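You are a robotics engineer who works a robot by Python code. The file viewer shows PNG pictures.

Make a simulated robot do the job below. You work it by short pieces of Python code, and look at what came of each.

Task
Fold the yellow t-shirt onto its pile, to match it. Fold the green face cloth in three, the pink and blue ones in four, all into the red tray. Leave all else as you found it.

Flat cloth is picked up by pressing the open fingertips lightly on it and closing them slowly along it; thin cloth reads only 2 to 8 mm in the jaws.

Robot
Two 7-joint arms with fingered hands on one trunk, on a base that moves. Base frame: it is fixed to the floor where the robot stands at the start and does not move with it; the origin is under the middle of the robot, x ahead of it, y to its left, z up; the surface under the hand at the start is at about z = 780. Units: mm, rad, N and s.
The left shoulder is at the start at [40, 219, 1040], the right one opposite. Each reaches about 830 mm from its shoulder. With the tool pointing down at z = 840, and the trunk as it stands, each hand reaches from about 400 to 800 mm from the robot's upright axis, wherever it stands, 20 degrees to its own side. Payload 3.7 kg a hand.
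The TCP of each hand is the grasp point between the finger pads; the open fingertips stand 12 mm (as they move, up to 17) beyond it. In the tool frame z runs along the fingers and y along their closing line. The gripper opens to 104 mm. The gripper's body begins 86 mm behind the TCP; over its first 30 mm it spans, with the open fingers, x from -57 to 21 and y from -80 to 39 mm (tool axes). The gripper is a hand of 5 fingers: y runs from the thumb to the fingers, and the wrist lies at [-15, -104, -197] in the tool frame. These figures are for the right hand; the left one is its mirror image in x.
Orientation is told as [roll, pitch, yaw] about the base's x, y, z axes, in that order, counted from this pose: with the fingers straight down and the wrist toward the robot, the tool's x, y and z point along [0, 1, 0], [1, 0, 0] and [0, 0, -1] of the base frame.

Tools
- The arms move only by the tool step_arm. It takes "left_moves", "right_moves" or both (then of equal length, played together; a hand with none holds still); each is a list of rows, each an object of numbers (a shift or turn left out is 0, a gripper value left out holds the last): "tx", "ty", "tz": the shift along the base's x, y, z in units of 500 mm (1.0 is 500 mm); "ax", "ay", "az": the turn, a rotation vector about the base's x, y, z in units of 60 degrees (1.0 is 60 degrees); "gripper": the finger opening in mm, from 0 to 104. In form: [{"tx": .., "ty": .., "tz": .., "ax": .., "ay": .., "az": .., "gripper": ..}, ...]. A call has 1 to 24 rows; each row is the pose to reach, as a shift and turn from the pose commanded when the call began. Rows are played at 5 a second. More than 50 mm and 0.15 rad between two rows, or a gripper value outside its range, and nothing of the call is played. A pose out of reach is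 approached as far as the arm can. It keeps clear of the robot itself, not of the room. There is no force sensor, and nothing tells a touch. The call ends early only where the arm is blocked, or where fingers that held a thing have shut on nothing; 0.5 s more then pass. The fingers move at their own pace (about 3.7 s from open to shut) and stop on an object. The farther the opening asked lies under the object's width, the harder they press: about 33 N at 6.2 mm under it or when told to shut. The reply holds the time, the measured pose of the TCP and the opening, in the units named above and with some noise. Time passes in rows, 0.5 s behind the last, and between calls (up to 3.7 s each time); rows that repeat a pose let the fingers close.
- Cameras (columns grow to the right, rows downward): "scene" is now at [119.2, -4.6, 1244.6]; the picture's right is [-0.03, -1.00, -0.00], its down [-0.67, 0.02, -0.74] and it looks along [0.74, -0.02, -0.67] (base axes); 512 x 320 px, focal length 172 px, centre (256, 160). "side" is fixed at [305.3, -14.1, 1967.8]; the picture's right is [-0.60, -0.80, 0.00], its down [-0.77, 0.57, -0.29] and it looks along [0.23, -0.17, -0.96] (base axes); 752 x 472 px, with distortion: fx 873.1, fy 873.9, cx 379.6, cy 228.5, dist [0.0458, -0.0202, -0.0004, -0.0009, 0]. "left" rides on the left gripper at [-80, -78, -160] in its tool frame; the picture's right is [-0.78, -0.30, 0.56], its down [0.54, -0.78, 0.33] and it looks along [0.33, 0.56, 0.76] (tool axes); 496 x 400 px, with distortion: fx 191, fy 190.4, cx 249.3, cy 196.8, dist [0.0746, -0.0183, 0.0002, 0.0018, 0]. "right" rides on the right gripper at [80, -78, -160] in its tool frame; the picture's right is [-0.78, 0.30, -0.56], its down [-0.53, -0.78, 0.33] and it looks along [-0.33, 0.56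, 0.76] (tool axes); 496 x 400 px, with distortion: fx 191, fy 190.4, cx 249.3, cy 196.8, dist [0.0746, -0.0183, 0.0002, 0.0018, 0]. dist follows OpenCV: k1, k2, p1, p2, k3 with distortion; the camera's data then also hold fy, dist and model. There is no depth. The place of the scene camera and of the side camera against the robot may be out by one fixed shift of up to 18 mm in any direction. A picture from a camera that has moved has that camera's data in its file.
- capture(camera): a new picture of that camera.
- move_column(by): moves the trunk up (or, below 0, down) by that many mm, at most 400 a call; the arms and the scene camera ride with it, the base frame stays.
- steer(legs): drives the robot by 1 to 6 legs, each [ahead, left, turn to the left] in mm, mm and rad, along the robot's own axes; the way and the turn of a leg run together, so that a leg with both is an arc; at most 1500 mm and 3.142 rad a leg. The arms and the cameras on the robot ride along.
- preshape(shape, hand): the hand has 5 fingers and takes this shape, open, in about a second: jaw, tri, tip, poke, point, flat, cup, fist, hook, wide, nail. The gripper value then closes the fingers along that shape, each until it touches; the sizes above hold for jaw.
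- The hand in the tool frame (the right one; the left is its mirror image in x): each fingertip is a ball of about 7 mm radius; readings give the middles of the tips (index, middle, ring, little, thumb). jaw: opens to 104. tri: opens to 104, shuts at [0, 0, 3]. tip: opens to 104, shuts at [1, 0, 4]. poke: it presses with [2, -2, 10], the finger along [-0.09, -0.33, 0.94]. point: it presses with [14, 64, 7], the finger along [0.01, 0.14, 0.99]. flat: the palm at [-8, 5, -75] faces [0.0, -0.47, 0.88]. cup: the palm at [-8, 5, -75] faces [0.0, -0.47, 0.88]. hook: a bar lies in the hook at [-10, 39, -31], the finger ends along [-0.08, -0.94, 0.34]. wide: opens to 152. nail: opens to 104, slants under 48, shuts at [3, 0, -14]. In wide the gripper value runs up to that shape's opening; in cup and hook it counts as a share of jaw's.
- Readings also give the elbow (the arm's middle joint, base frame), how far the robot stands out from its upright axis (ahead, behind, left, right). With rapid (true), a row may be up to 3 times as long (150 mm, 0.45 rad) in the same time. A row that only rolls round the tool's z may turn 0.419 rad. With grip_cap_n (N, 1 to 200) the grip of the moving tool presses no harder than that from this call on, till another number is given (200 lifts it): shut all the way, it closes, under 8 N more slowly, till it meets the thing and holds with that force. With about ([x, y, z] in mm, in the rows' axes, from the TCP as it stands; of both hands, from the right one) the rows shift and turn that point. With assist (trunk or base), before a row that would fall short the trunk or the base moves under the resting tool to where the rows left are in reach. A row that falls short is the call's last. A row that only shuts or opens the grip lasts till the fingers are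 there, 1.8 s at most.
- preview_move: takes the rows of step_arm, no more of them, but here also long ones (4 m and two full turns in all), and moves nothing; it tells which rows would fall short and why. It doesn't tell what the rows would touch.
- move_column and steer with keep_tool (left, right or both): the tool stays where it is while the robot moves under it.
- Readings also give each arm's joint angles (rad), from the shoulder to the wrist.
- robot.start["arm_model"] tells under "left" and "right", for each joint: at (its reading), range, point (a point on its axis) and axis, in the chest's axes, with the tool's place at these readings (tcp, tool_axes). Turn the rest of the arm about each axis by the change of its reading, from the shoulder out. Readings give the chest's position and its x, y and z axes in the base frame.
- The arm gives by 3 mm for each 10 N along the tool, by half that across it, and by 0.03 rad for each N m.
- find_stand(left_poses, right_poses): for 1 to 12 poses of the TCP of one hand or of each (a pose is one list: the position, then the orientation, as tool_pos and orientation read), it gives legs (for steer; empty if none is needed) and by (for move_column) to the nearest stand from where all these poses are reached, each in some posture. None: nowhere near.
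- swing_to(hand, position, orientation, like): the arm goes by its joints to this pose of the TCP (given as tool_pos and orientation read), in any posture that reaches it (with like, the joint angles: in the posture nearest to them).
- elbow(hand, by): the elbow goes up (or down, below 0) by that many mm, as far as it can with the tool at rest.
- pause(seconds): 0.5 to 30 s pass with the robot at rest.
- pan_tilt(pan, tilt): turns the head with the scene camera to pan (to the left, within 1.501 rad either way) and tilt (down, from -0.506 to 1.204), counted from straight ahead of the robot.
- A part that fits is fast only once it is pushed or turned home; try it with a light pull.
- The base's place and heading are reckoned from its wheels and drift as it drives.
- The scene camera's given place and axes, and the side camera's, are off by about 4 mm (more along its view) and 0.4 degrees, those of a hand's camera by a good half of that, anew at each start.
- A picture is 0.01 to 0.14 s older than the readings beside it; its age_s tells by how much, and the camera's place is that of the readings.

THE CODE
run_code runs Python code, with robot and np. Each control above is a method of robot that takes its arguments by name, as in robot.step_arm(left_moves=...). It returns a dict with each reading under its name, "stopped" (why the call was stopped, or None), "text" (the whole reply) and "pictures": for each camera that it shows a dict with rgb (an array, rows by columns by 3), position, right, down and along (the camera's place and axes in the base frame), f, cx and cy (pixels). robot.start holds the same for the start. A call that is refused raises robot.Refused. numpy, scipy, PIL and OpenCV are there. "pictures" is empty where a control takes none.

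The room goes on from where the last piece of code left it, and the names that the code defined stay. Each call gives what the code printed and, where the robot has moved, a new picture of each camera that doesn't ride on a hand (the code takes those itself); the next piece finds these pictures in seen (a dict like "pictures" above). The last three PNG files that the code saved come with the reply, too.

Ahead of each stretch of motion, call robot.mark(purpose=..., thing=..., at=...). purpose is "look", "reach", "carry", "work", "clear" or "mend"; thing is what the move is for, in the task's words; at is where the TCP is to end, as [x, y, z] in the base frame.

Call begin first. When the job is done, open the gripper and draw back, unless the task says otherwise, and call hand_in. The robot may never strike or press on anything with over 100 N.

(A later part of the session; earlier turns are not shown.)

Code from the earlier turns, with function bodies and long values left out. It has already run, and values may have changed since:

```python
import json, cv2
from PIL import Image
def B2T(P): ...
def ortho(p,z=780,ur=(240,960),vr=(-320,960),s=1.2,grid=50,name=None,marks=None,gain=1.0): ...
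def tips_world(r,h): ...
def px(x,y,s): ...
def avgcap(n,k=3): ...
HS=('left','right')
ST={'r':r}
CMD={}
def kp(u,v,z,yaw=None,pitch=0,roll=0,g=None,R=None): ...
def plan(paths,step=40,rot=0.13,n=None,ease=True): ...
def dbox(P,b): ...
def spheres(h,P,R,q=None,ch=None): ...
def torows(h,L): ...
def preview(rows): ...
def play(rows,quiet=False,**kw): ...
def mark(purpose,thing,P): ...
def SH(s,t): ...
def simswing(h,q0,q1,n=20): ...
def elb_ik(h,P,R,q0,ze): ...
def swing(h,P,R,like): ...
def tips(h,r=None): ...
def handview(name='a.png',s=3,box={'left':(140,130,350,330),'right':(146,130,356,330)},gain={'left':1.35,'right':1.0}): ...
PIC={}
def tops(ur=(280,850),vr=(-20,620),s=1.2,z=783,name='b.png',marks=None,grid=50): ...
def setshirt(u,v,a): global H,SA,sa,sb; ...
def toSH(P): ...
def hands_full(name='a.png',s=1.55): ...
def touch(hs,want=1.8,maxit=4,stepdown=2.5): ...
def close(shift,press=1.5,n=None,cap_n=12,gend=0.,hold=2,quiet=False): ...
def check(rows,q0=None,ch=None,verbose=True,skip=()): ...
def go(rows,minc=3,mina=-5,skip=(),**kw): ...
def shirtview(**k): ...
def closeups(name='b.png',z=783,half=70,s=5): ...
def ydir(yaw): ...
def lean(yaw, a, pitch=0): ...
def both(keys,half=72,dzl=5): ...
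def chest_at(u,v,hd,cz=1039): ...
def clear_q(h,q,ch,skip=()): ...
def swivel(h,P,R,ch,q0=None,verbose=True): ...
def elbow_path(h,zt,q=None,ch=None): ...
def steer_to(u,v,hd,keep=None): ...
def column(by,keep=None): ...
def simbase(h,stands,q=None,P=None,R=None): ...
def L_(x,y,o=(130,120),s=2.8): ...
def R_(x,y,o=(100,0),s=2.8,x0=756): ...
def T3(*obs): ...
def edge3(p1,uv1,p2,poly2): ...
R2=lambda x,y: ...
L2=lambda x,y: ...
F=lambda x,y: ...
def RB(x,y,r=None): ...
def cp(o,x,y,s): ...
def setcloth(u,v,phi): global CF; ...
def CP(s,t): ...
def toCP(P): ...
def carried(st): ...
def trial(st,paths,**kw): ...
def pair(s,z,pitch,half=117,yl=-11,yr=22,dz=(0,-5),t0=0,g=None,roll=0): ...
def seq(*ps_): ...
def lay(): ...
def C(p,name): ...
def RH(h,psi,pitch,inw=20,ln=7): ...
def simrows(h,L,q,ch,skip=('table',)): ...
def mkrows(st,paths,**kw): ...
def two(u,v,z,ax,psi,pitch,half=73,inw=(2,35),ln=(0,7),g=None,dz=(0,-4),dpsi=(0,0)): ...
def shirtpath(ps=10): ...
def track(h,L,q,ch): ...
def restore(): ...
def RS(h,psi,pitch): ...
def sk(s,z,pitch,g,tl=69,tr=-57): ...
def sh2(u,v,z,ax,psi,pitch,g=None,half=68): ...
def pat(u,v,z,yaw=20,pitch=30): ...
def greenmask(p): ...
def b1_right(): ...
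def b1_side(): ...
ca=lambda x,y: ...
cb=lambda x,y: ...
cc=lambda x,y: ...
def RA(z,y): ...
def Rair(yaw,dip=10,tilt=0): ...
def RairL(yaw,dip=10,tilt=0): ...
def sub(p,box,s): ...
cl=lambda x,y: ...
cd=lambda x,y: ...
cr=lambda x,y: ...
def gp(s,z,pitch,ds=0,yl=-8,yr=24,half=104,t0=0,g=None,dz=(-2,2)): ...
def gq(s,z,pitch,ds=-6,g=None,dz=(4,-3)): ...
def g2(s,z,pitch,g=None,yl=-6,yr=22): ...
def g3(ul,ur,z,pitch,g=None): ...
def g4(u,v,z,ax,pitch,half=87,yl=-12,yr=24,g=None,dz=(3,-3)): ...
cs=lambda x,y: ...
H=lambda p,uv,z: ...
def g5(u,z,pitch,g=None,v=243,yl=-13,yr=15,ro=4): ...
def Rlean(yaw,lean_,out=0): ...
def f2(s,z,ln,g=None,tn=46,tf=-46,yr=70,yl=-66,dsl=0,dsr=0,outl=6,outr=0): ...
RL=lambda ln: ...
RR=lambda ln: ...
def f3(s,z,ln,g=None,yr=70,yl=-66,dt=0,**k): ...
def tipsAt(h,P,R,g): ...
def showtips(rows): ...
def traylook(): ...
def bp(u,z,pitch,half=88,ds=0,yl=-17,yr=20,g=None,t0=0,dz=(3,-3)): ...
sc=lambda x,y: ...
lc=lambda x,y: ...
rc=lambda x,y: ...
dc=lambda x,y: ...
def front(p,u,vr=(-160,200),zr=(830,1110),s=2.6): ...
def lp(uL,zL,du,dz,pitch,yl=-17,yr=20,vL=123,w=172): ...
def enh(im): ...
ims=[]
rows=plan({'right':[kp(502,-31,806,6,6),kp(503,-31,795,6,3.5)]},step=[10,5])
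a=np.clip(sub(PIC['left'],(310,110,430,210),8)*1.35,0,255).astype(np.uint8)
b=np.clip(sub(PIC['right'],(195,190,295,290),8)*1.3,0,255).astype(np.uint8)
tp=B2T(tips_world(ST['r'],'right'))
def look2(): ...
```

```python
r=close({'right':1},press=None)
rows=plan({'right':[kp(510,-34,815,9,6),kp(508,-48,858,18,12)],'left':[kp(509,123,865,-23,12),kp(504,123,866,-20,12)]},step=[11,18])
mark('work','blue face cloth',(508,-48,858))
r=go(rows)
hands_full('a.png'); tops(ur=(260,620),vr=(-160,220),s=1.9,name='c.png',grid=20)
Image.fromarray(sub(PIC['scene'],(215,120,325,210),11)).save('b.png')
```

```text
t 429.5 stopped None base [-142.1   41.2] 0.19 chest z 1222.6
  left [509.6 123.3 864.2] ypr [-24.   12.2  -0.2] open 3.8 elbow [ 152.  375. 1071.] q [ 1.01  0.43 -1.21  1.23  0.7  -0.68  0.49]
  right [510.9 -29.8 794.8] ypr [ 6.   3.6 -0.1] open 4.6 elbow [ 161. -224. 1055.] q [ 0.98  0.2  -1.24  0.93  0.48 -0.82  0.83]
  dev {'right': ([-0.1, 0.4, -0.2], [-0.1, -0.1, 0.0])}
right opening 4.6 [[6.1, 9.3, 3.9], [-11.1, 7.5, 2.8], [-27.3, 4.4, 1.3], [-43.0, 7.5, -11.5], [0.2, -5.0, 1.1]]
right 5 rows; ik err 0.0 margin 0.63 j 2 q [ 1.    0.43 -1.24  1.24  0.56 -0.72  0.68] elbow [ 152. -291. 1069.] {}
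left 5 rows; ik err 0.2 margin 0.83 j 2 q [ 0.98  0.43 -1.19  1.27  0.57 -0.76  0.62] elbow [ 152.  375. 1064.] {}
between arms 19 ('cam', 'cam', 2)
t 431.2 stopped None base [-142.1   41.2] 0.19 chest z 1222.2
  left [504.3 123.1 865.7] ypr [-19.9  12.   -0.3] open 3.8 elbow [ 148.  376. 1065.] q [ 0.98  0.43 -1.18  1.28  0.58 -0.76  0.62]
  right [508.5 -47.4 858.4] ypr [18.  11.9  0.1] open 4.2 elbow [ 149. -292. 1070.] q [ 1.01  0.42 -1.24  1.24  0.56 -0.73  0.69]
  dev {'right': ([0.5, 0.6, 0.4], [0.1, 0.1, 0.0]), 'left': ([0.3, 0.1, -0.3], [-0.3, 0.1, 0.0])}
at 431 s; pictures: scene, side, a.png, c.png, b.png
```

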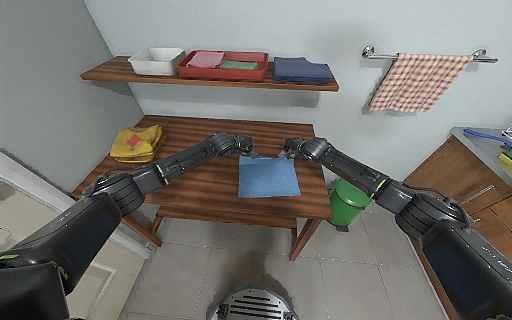

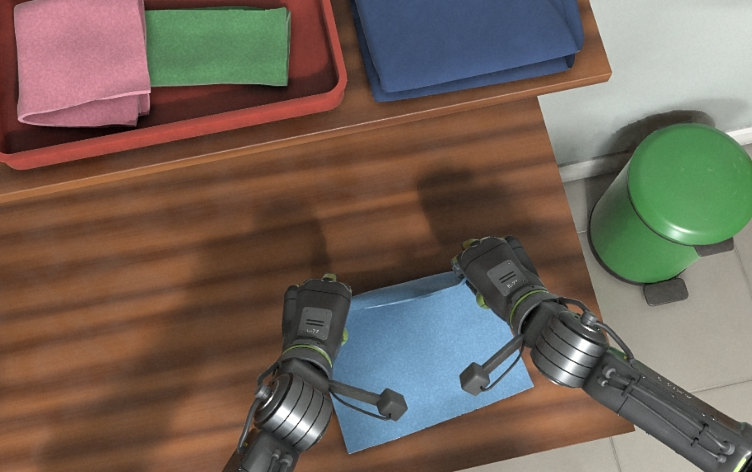

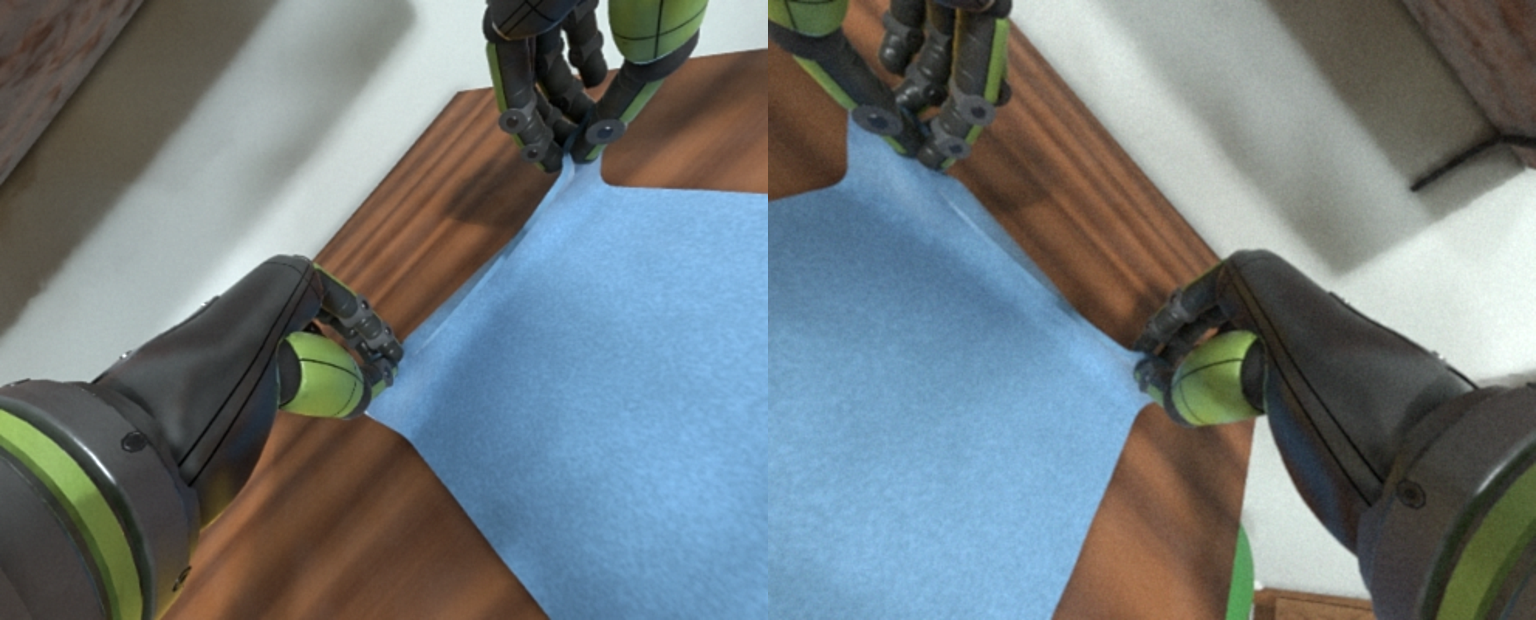

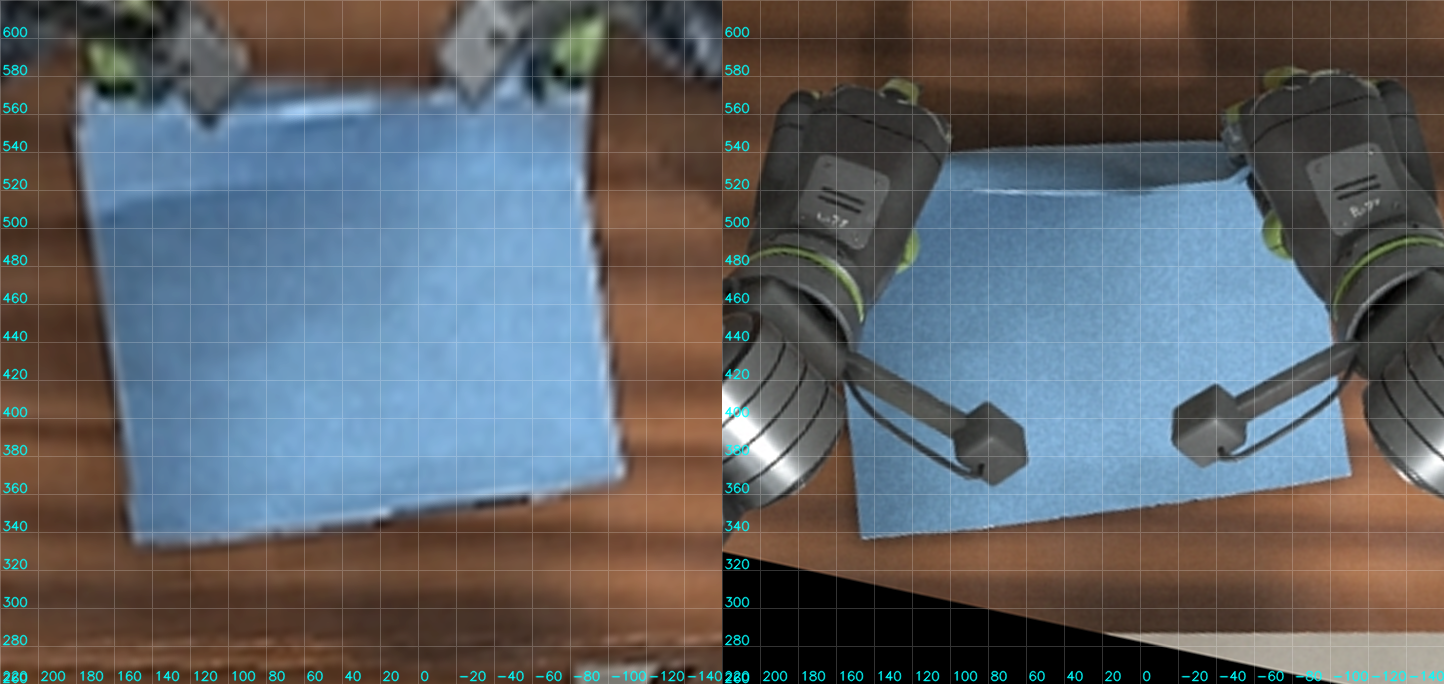

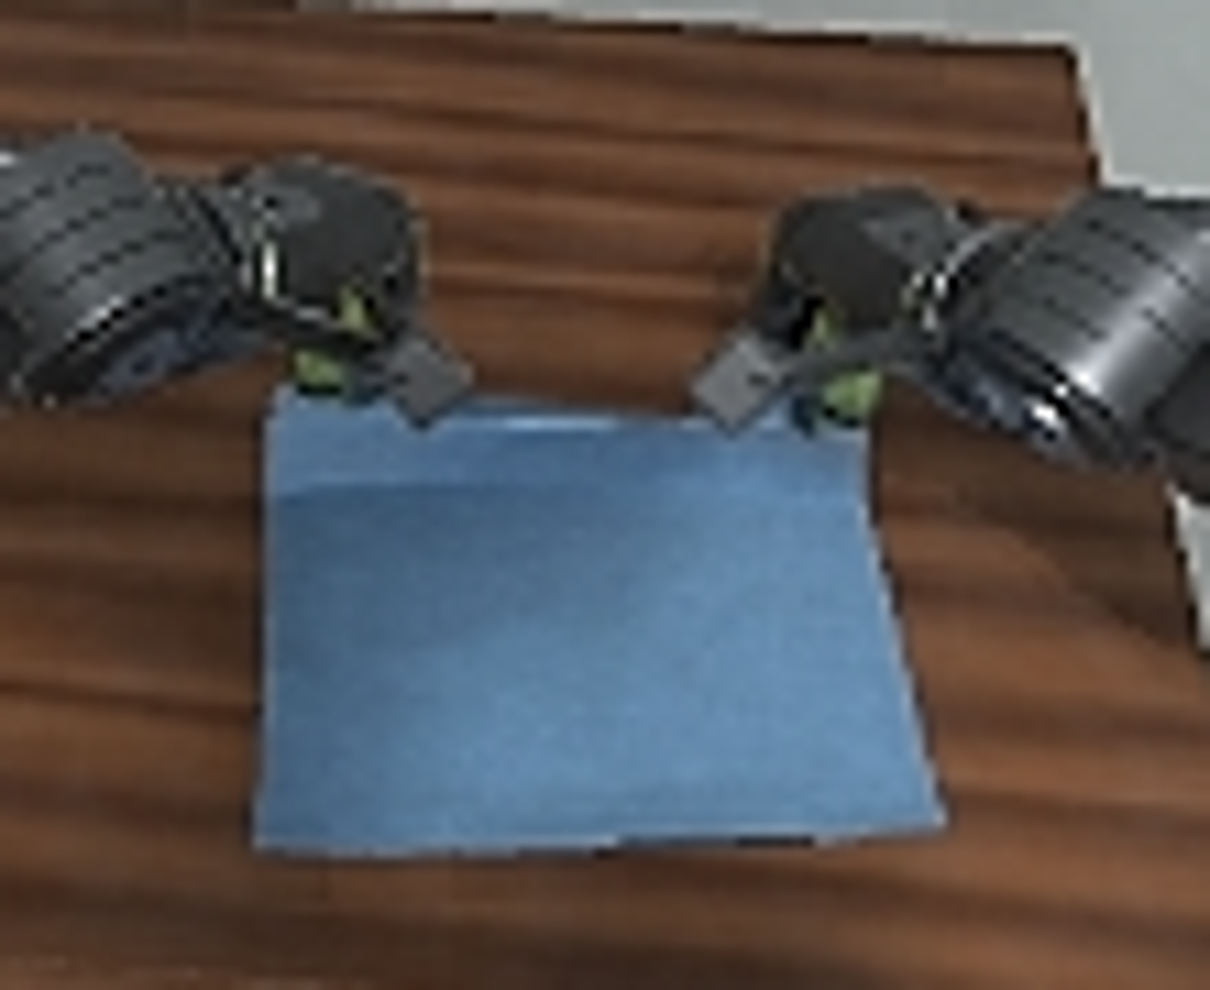

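```python
for n in ('left','right','side','scene'): PIC[n]=avgcap(n,5)
S=PIC['scene']; L=PIC['left']; Rr=PIC['right']; D=PIC['side']
a=np.clip(sub(Rr,(35,50,145,150),8)*1.2,0,255).astype(np.uint8); b=np.clip(sub(L,(320,50,430,150),8)*1.2,0,255).astype(np.uint8)
Image.fromarray(np.hstack([a,b])).save('a.png')
a=np.clip(sub(L,(205,200,315,300),8)*1.2,0,255).astype(np.uint8); b=np.clip(sub(Rr,(185,200,295,300),8)*1.2,0,255).astype(np.uint8)
Image.fromarray(np.hstack([a,b])).save('b.png')
a=ortho(L,z=790,ur=(320,560),vr=(-120,190),s=2.6,grid=20); b=ortho(Rr,z=783,ur=(320,560),vr=(-120,190),s=2.6,grid=20)
Image.fromarray(np.hstack([a,b])).save('c.png')
print('LT',T3((S,cp((215,120),280,388,11)),(Rr,px(851-768,110,1.55))))
```

```text
LT (array([496.3, 160. , 853.9]), [5.6, 5.6])
at 431 s; pictures: a.png, b.png, c.png
```

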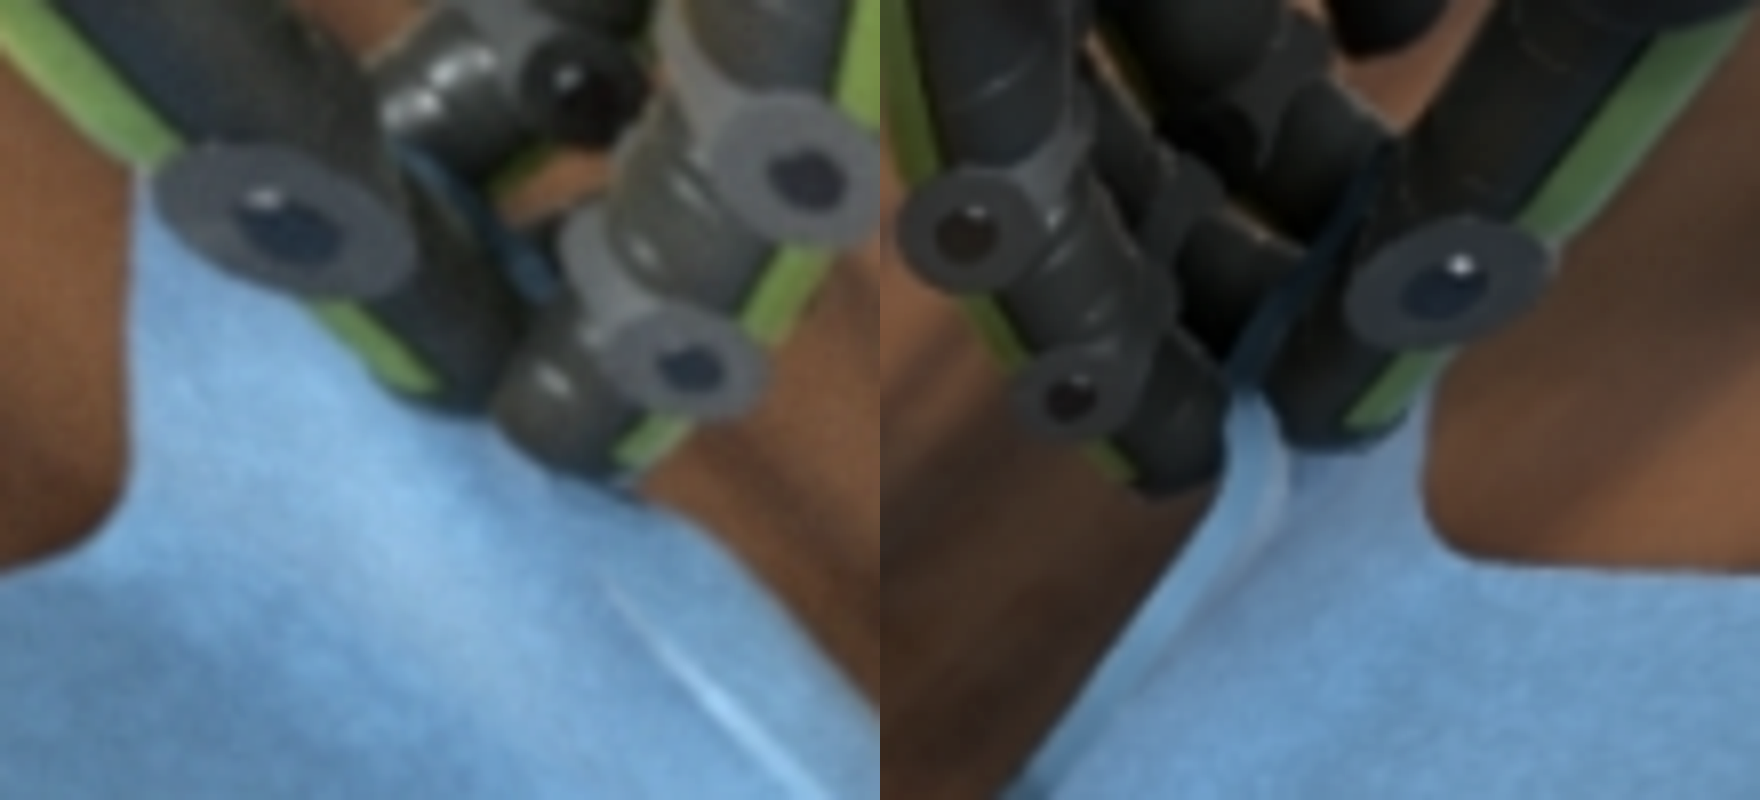

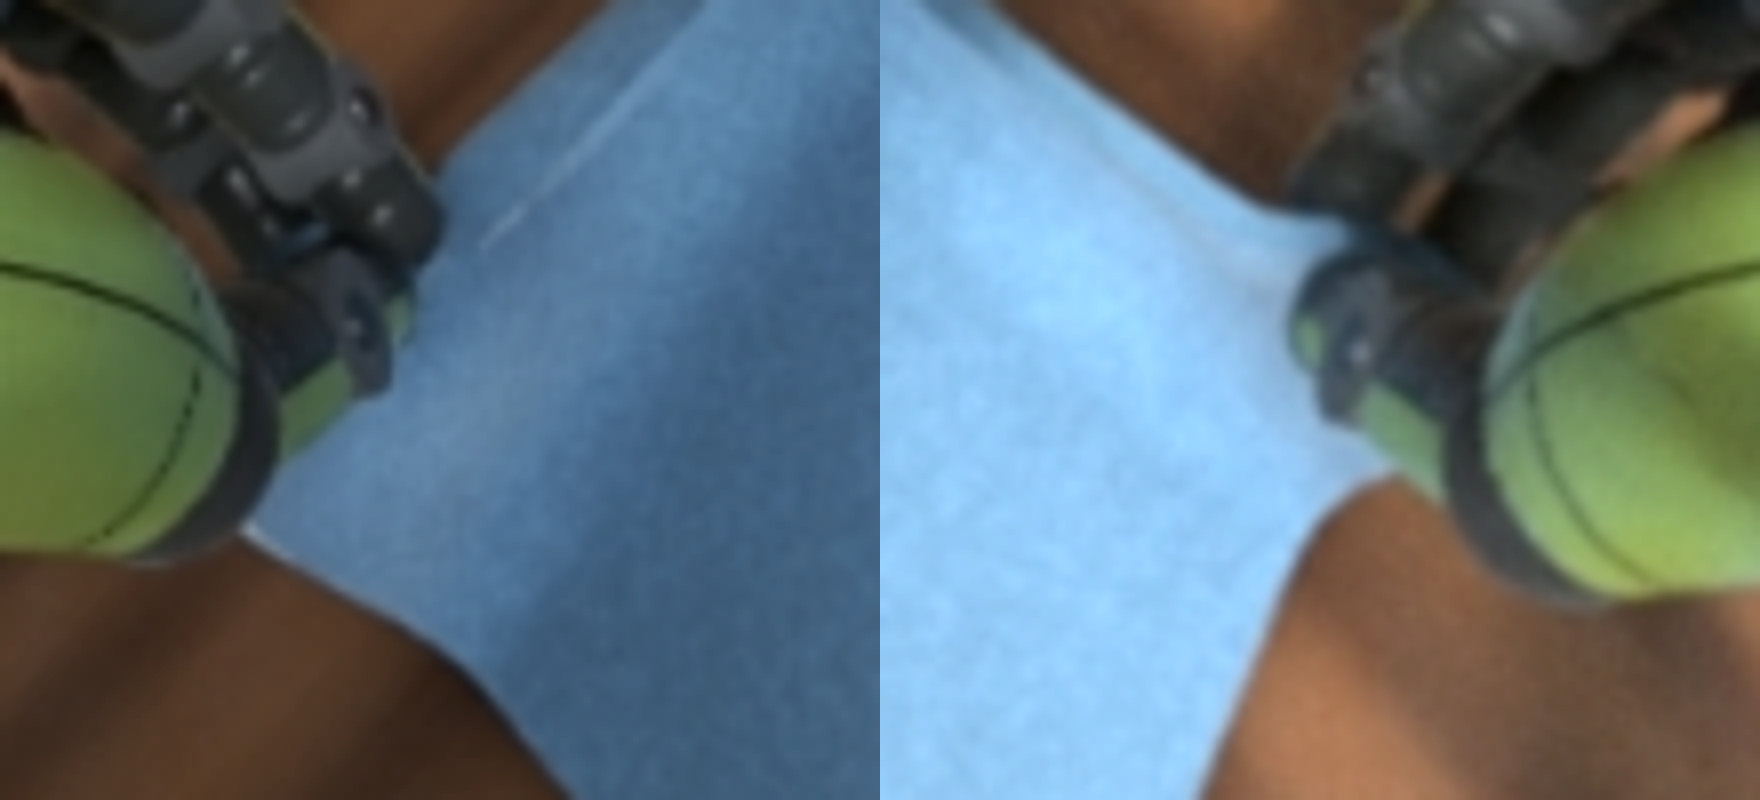

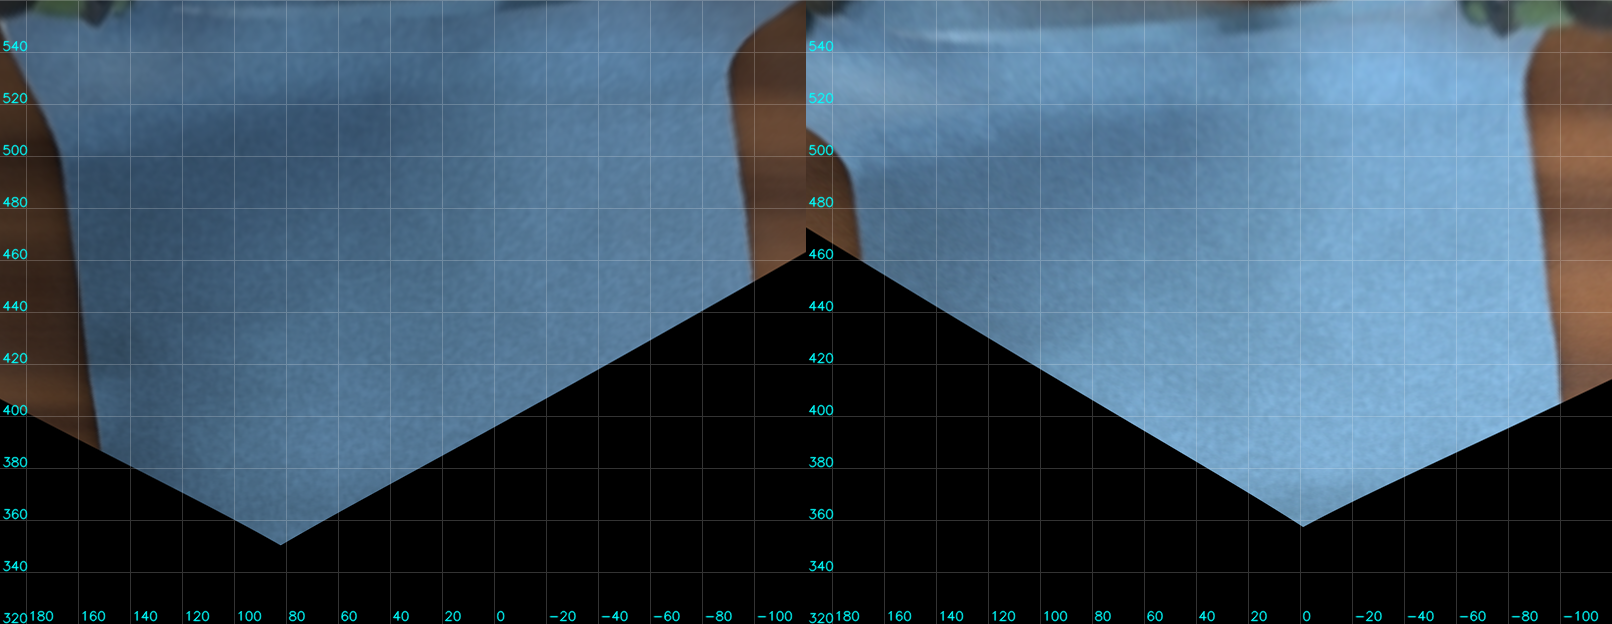

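```python
setcloth(350,21,7.5)
def fb(s,z,pitch,tl=76,tr=-100,dsl=0,dsr=0,yl=-14,yr=26,g=None,dz=(4,-4)):
    return {'left':kp(*CP(s+dsl,tl),z+dz[0],yl,pitch,g=g),'right':kp(*CP(s+dsr,tr),z+dz[1],yr,pitch,g=g)}
Kk=seq(fb(128,871,18,tl=79,tr=-95,dsl=2,yl=-16,yr=23),fb(82,854,26,dsl=-2,dsr=2),fb(42,828,32,dsl=-3,dsr=3),fb(15,810,35,dsl=-3,dsr=3))
rows=plan(Kk,step=[20,22,18,12])
mark('work','blue face cloth',(*CP(15,0),810))
r=go(rows)
for n in ('left','right'): PIC[n]=avgcap(n,4)
a=ortho(PIC['left'],z=792,ur=(290,520),vr=(-130,190),s=2.5,grid=20); b=ortho(PIC['right'],z=785,ur=(290,520),vr=(-130,190),s=2.5,grid=20)
Image.fromarray(np.hstack([a,b])).save('b.png'); hands_full('a.png'); tops(ur=(290,540),vr=(-130,190),s=2.4,name='c.png',grid=20)
```

```text
left 10 rows; ik err 0.0 margin 0.73 j 4 q [ 0.33  0.52 -1.06  1.78 -0.67 -0.79  1.36] elbow [  1. 402. 956.] {}
right 10 rows; ik err 0.0 margin 0.86 j 4 q [ 0.25  0.61 -0.78  1.66 -0.28 -0.27  0.95] elbow [ -22. -347.  967.] {}
between arms 39 ('cam', 'cam', 0)
t 434.5 stopped None base [-142.1   41.2] 0.19 chest z 1222.2
  left [352.   98.7 814.4] ypr [-14.1  35.1   0.2] open 3.4 elbow [ -3. 401. 956.] q [ 0.32  0.52 -1.05  1.78 -0.67 -0.78  1.35]
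  right [381.1 -75.4 806.4] ypr [25.8 34.9  0.1] open 4.2 elbow [ -25. -346.  965.] q [ 0.25  0.6  -0.77  1.66 -0.24 -0.28  0.89]
  dev {'left': ([-0.0, 0.8, 0.4], [0.2, -0.1, 0.1]), 'right': ([0.2, 0.4, 0.4], [0.0, 0.1, -0.1])}
at 435 s; pictures: scene, side, b.png, a.png, c.png
```

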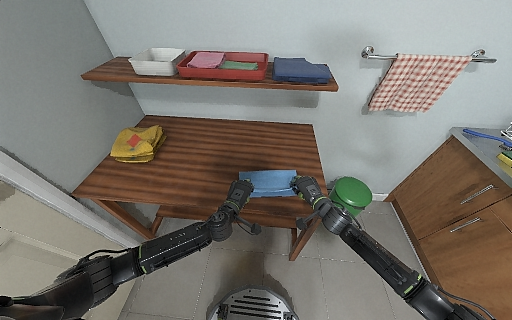

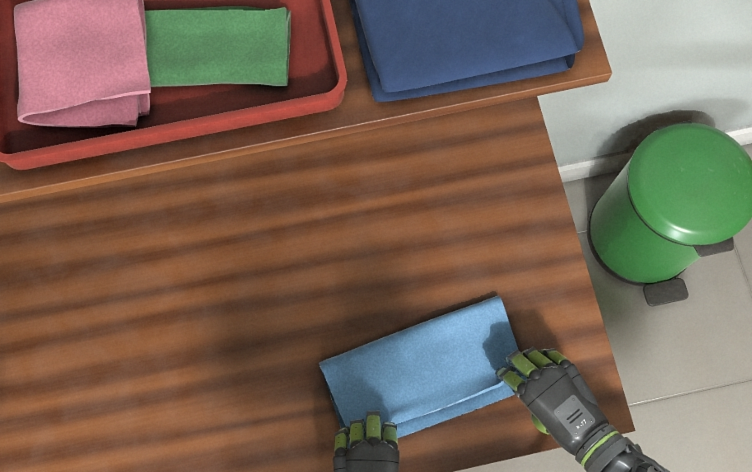

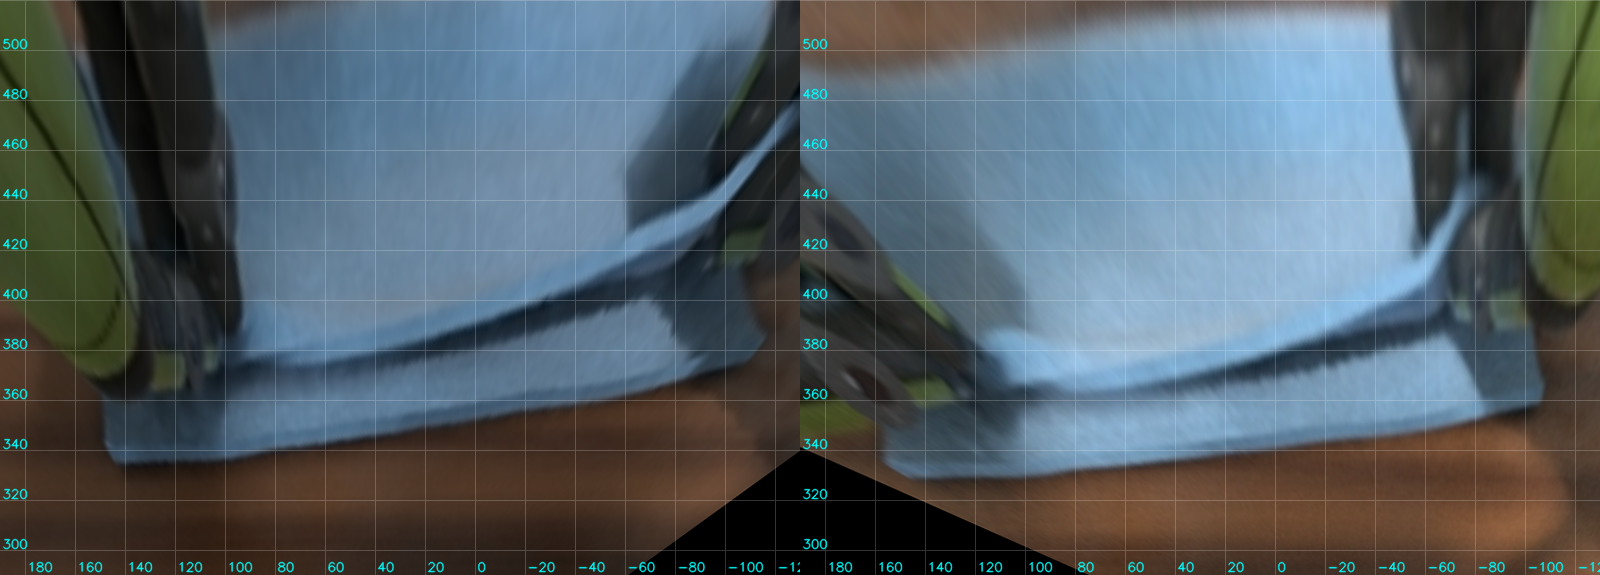

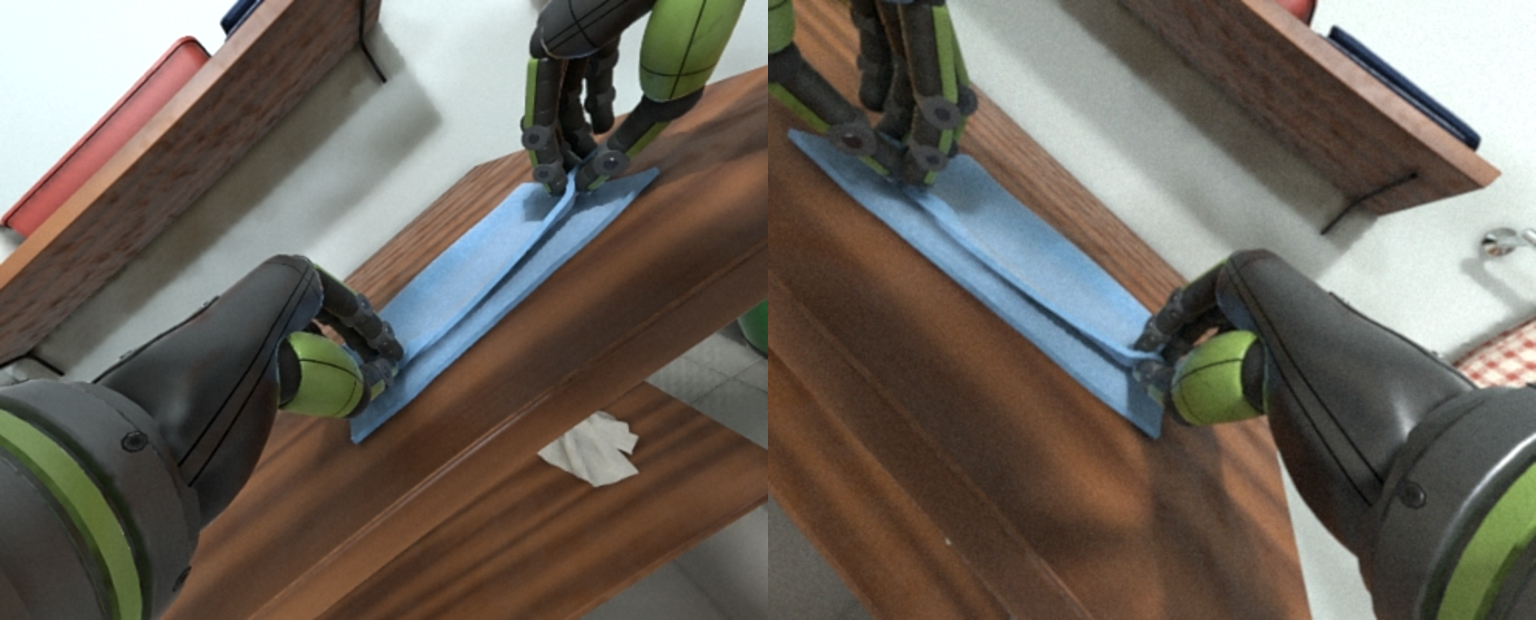

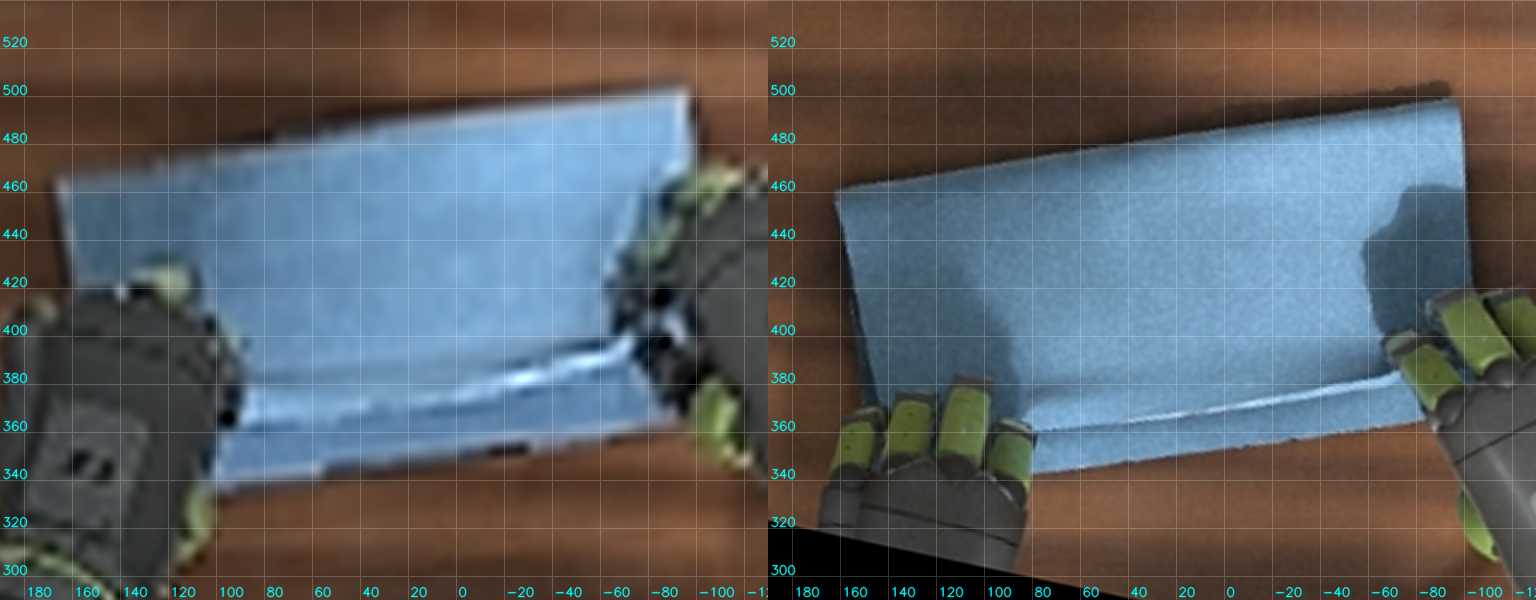

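```python
Kk=seq(fb(8,807,34,dsl=-1,dsr=1,tl=77,tr=-101),fb(5,808,30,dsl=-1,dsr=1,tl=78,tr=-102,g=14),fb(-3,808,24,dsl=-1,dsr=1,tl=79,tr=-103,g=26),fb(-16,812,20,tl=80,tr=-104,g=29),fb(-18,860,14,tl=84,tr=-112,g=29))
rows=plan(Kk,step=[6,8,10,10,24])
showtips(rows); c=check(rows)
```

```text
left
  g 0.0 index s,t,z [14. 68.] 812.0 mid [20. 84.] 812.0 thumb [ 4. 78.] 805.0
  g 2.0 index s,t,z [13. 68.] 812.0 mid [19. 84.] 812.0 thumb [ 1. 79.] 804.0
  g 7.4 index s,t,z [14. 68.] 814.0 mid [20. 84.] 814.0 thumb [-2. 81.] 803.0
  g12.9 index s,t,z [15. 67.] 815.0 mid [21. 83.] 815.0 thumb [-6. 82.] 802.0
  g18.3 index s,t,z [15. 67.] 816.0 mid [21. 83.] 816.0 thumb [-11.  83.] 801.0
  g23.8 index s,t,z [13. 66.] 816.0 mid [20. 82.] 816.0 thumb [-18.  85.] 801.0
  g27.2 index s,t,z [ 8. 66.] 817.0 mid [14. 82.] 817.0 thumb [-26.  86.] 802.0
  g29.0 index s,t,z [ 2. 67.] 820.0 mid [ 8. 82.] 820.0 thumb [-35.  87.] 806.0
  g29.0 index s,t,z [ 0. 68.] 836.0 mid [ 7. 84.] 836.0 thumb [-37.  89.] 824.0
  g29.0 index s,t,z [ 0. 70.] 865.0 mid [ 6. 86.] 865.0 thumb [-38.  92.] 856.0
right
  g 0.0 index s,t,z [ 17. -92.] 804.0 mid [  23. -109.] 804.0 thumb [   7. -102.] 797.0
  g 2.0 index s,t,z [ 15. -93.] 804.0 mid [  20. -109.] 804.0 thumb [   3. -103.] 796.0
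  g 7.4 index s,t,z [ 16. -92.] 806.0 mid [  21. -108.] 806.0 thumb [  -1. -104.] 795.0
  g12.9 index s,t,z [ 17. -92.] 807.0 mid [  23. -108.] 807.0 thumb [  -4. -105.] 794.0
  g18.3 index s,t,z [ 17. -92.] 808.0 mid [  23. -108.] 808.0 thumb [  -9. -107.] 793.0
  g23.8 index s,t,z [ 16. -91.] 808.0 mid [  21. -107.] 808.0 thumb [ -16. -108.] 793.0
  g27.2 index s,t,z [ 10. -91.] 809.0 mid [  15. -107.] 809.0 thumb [ -26. -109.] 794.0
  g29.0 index s,t,z [  2. -92.] 812.0 mid [   8. -108.] 812.0 thumb [ -35. -111.] 798.0
  g29.0 index s,t,z [  2. -95.] 828.0 mid [   7. -111.] 828.0 thumb [ -37. -114.] 816.0
  g29.0 index s,t,z [  1. -99.] 857.0 mid [   6. -116.] 857.0 thumb [ -38. -119.] 848.0
left 10 rows; ik err 0.1 margin 0.49 j 4 q [ 0.56  0.56 -1.08  2.02  0.04 -1.22  0.99] elbow [ 54. 415. 992.] {}
right 10 rows; ik err 0.2 margin 0.58 j 4 q [ 0.64  0.83 -1.09  1.93  0.38 -0.78  0.75] elbow [  38. -401. 1047.] {}
between arms 61 ('cam', 'cam', 7)
at 435 s; pictures: none, as the robot has not moved
```

```python
mark('clear','blue face cloth',(*CP(-18,0),860))
r=go(rows)
for n in ('left','right'): PIC[n]=avgcap(n,4)
a=ortho(PIC['left'],z=792,ur=(290,520),vr=(-130,190),s=2.5,grid=20); b=ortho(PIC['right'],z=785,ur=(290,520),vr=(-130,190),s=2.5,grid=20)
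Image.fromarray(np.hstack([a,b])).save('b.png'); hands_full('a.png'); tops(ur=(290,540),vr=(-130,190),s=2.4,z=786,name='c.png',grid=20)
```

```text
left 10 rows; ik err 0.1 margin 0.49 j 4 q [ 0.56  0.56 -1.08  2.02  0.04 -1.22  0.99] elbow [ 54. 415. 992.] {}
right 10 rows; ik err 0.2 margin 0.58 j 4 q [ 0.64  0.83 -1.09  1.93  0.38 -0.78  0.75] elbow [  38. -401. 1047.] {}
between arms 61 ('cam', 'cam', 7)
t 437.7 stopped None base [-142.1   41.2] 0.19 chest z 1222.9
  left [320.9 102.4 864.2] ypr [-14.   14.3  -0.1] open 27.7 elbow [ 54. 418. 996.] q [ 0.56  0.58 -1.1   2.03  0.04 -1.21  1.01]
  right [348.1 -91.6 856.5] ypr [25.8 14.3  0.1] open 28.1 elbow [  38. -401. 1046.] q [ 0.64  0.83 -1.09  1.94  0.36 -0.79  0.76]
  dev {'left': ([-0.3, 0.5, 0.2], [-0.2, -0.2, -0.0]), 'right': ([1.3, 0.8, 0.5], [0.2, -0.2, -0.2])}
at 438 s; pictures: scene, side, b.png, a.png, c.png
```

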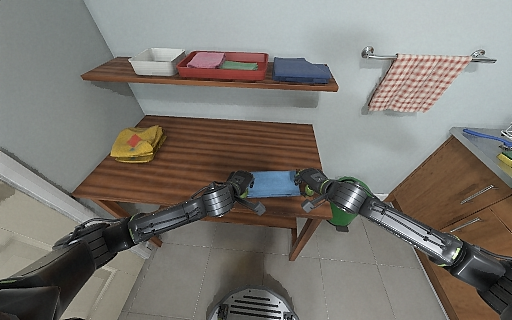

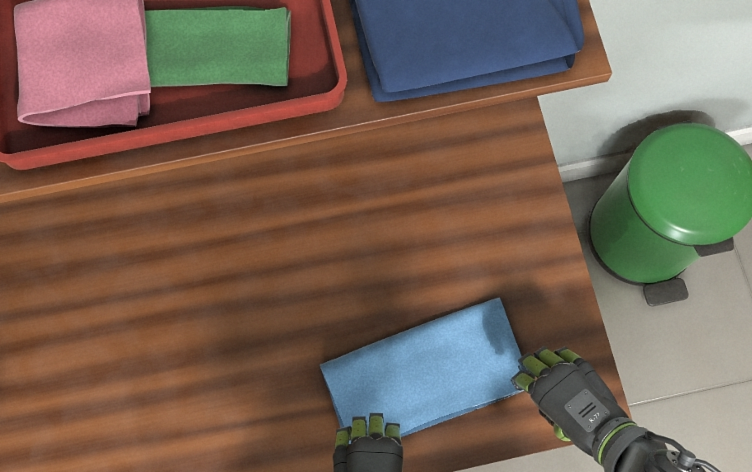

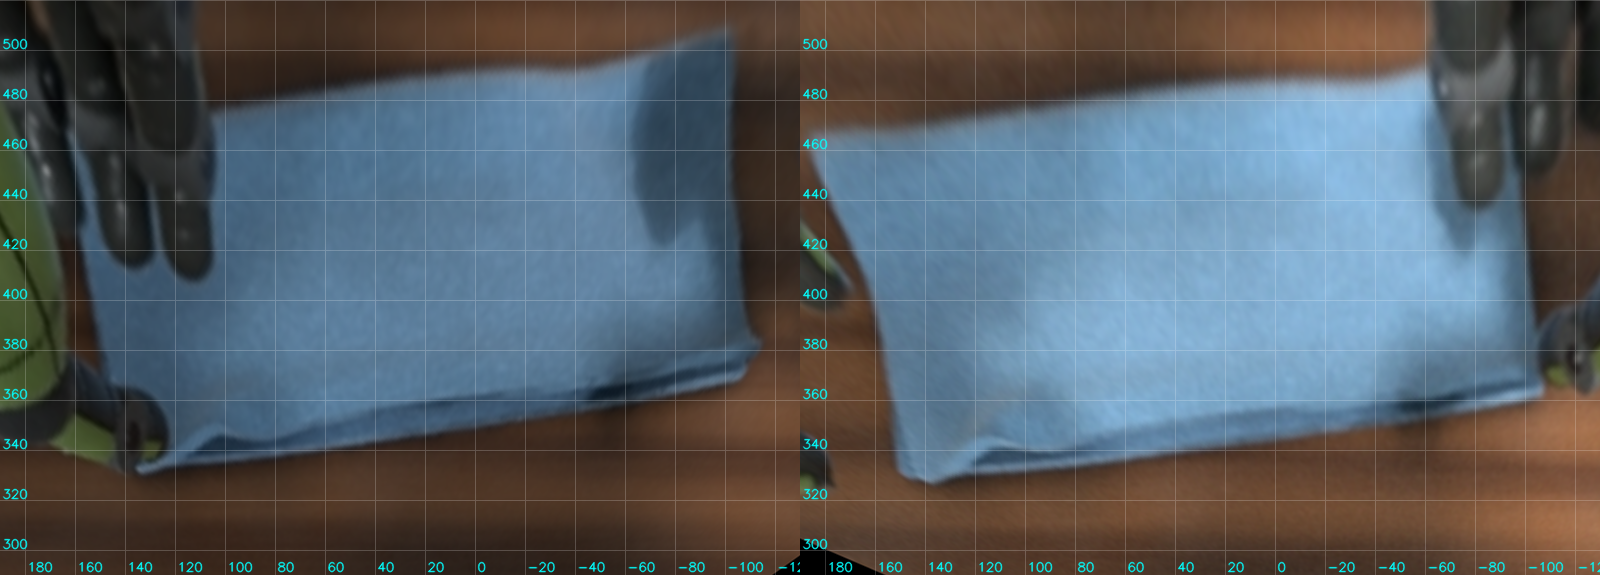

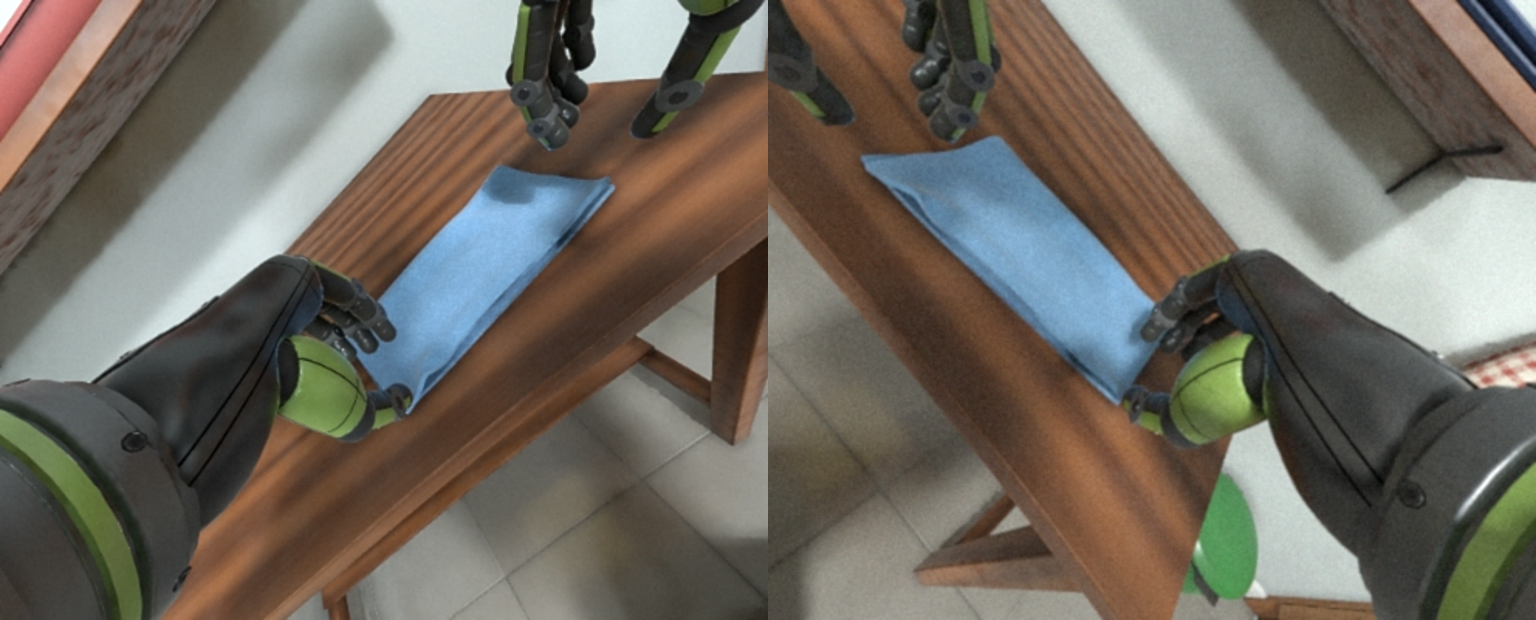

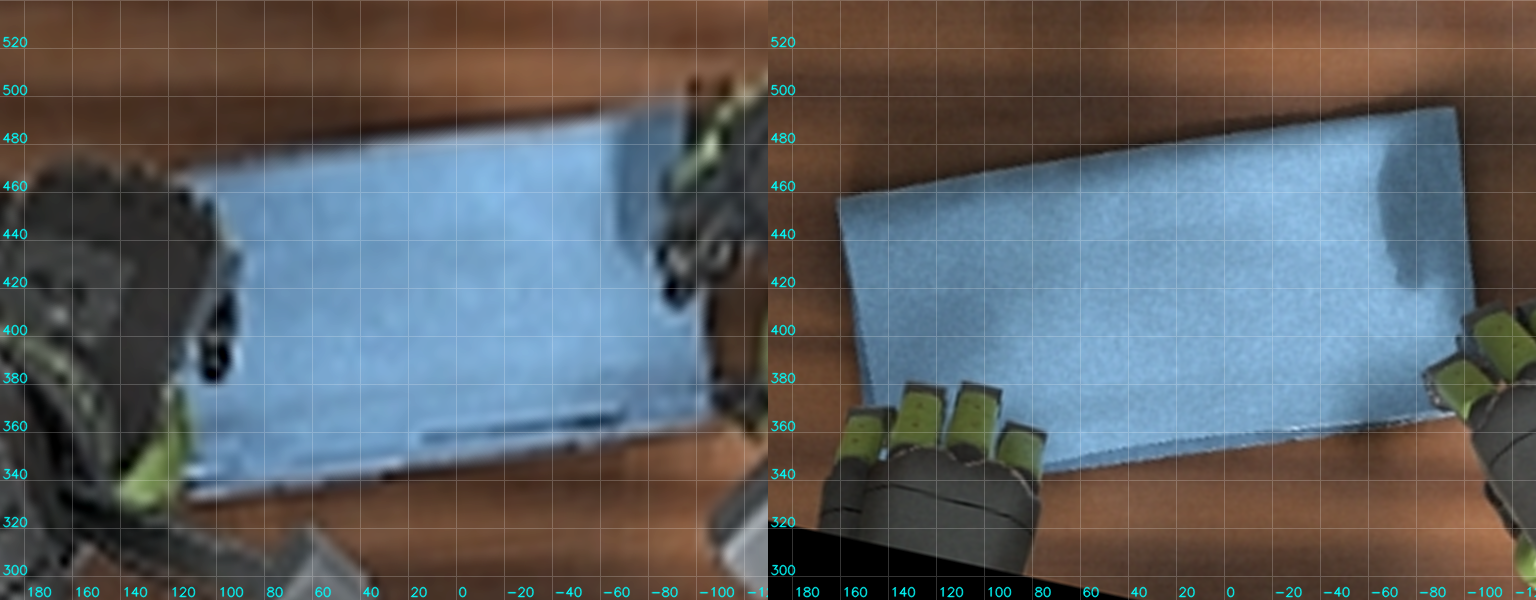

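```python
setcloth(427.5,-99.5,97.5)
def g2(s,z,ln,g=None,tn=40,tf=-49,yr=72.5,yl=-72.5,dsl=0,dsr=0): return f2(s,z,ln,g=g,tn=tn,tf=tf,yr=yr,yl=yl,dsl=dsl,dsr=dsr)
for st in [(30,60,0),(60,50,0),(90,43,0),(90,60,0)]:
    print('==',st)
    cm,ch=carried(st); sv=dict(CMD); CMD.update(cm)
    try:
        rows=plan(seq({'left':kp(*CP(70,-75),880,R=Rlean(-50,-3,4)),'right':kp(*CP(0,30),870,R=Rlean(52,-3,0))},g2(13,825,-7),g2(13,794,-7),g2(75,846,0),g2(130,868,8,yl=-68),g2(180,858,15,yl=-65),g2(230,816,22,yl=-65),g2(285,834,5,yl=-65)))
        c=check(rows,ch=ch)
        CMD.update({h:rows[h][-1] for h in HS})
        r2=plan({'left':[kp(*CP(140,0),803,R=Rlean(-82.5,-13,0)),kp(*CP(230,0),950,R=Rlean(-77,0,0)),kp(470,170,1060,-45,8),kp(540,180,1200,-10,15),kp(600,180,1262,0,14),kp(712,180,1228,0,10),kp(803,180,1171,0,4)]})
        check(r2,q0={'left':c['left'],'right':c['right']},ch=ch,skip=('tray',))
    finally: CMD.update(sv)
```

```text
== (30, 60, 0)
left 19 rows; ik err 0.1 margin 0.38 j 2 q [ 0.7   0.88 -1.09  1.82  1.4  -0.86 -0.42] elbow [ 218.  513. 1064.] {}
right 19 rows; ik err 0.1 margin 0.34 j 4 q [ 0.92  0.2  -1.54  1.82  0.7  -1.1   0.37] elbow [ 322. -202. 1033.] {'table': (39, 'knuckles', 9)}
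between arms 10 ('palm', 'knuckles', 15)
left 35 rows; ik err 20.2 margin 0.22 j 4 q [ 1.72 -0.03 -0.99  0.25  0.85 -1.12  0.27] elbow [ 383.  253. 1281.] {'backwall': (35, 'knuckles', 34)}
between arms -69 ('cam', 'wrist', 7)
== (60, 50, 0)
left 19 rows; ik err 0.1 margin 0.45 j 2 q [ 0.68  0.97 -1.13  1.92  1.38 -0.8  -0.38] elbow [ 230.  522. 1077.] {}
right 19 rows; ik err 0.1 margin 0.24 j 4 q [ 0.84  0.17 -1.53  1.87  0.61 -1.18  0.4 ] elbow [ 338. -202. 1014.] {'table': (39, 'knuckles', 9)}
between arms 10 ('palm', 'knuckles', 15)
left 35 rows; ik err 0.1 margin 0.19 j 4 q [ 1.69  0.06 -1.03  0.44  0.88 -1.23  0.34] elbow [ 415.  271. 1272.] {'backwall': (35, 'knuckles', 34)}
between arms -69 ('cam', 'wrist', 7)
== (90, 43, 0)
left 19 rows; ik err 0.1 margin 0.48 j 4 q [ 0.66  1.06 -1.18  2.02  1.35 -0.73 -0.33] elbow [ 244.  530. 1092.] {}
right 19 rows; ik err 0.1 margin 0.15 j 4 q [ 0.76  0.14 -1.52  1.92  0.52 -1.25  0.42] elbow [ 350. -199.  994.] {'table': (39, 'knuckles', 9)}
between arms 10 ('palm', 'knuckles', 15)
left 35 rows; ik err 0.1 margin 0.08 j 4 q [ 1.62  0.23 -1.07  0.83  0.89 -1.36  0.51] elbow [ 443.  319. 1250.] {'backwall': (35, 'knuckles', 34)}
between arms -69 ('cam', 'wrist', 7)
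== (90, 60, 0)
left 20 rows; ik err 0.1 margin 0.45 j 2 q [ 0.66  1.01 -1.17  2.03  1.28 -0.76 -0.26] elbow [ 251.  538. 1081.] {}
right 20 rows; ik err 0.2 margin 0.16 j 4 q [ 0.75  0.19 -1.51  1.97  0.52 -1.25  0.42] elbow [ 348. -199.  995.] {}
between arms 10 ('palm', 'knuckles', 16)
left 35 rows; ik err 0.1 margin 0.08 j 4 q [ 1.62  0.19 -1.05  0.81  0.86 -1.36  0.52] elbow [ 445.  323. 1249.] {'backwall': (35, 'knuckles', 34)}
between arms -69 ('cam', 'wrist', 7)
at 438 s; pictures: none, as the robot has not moved
```

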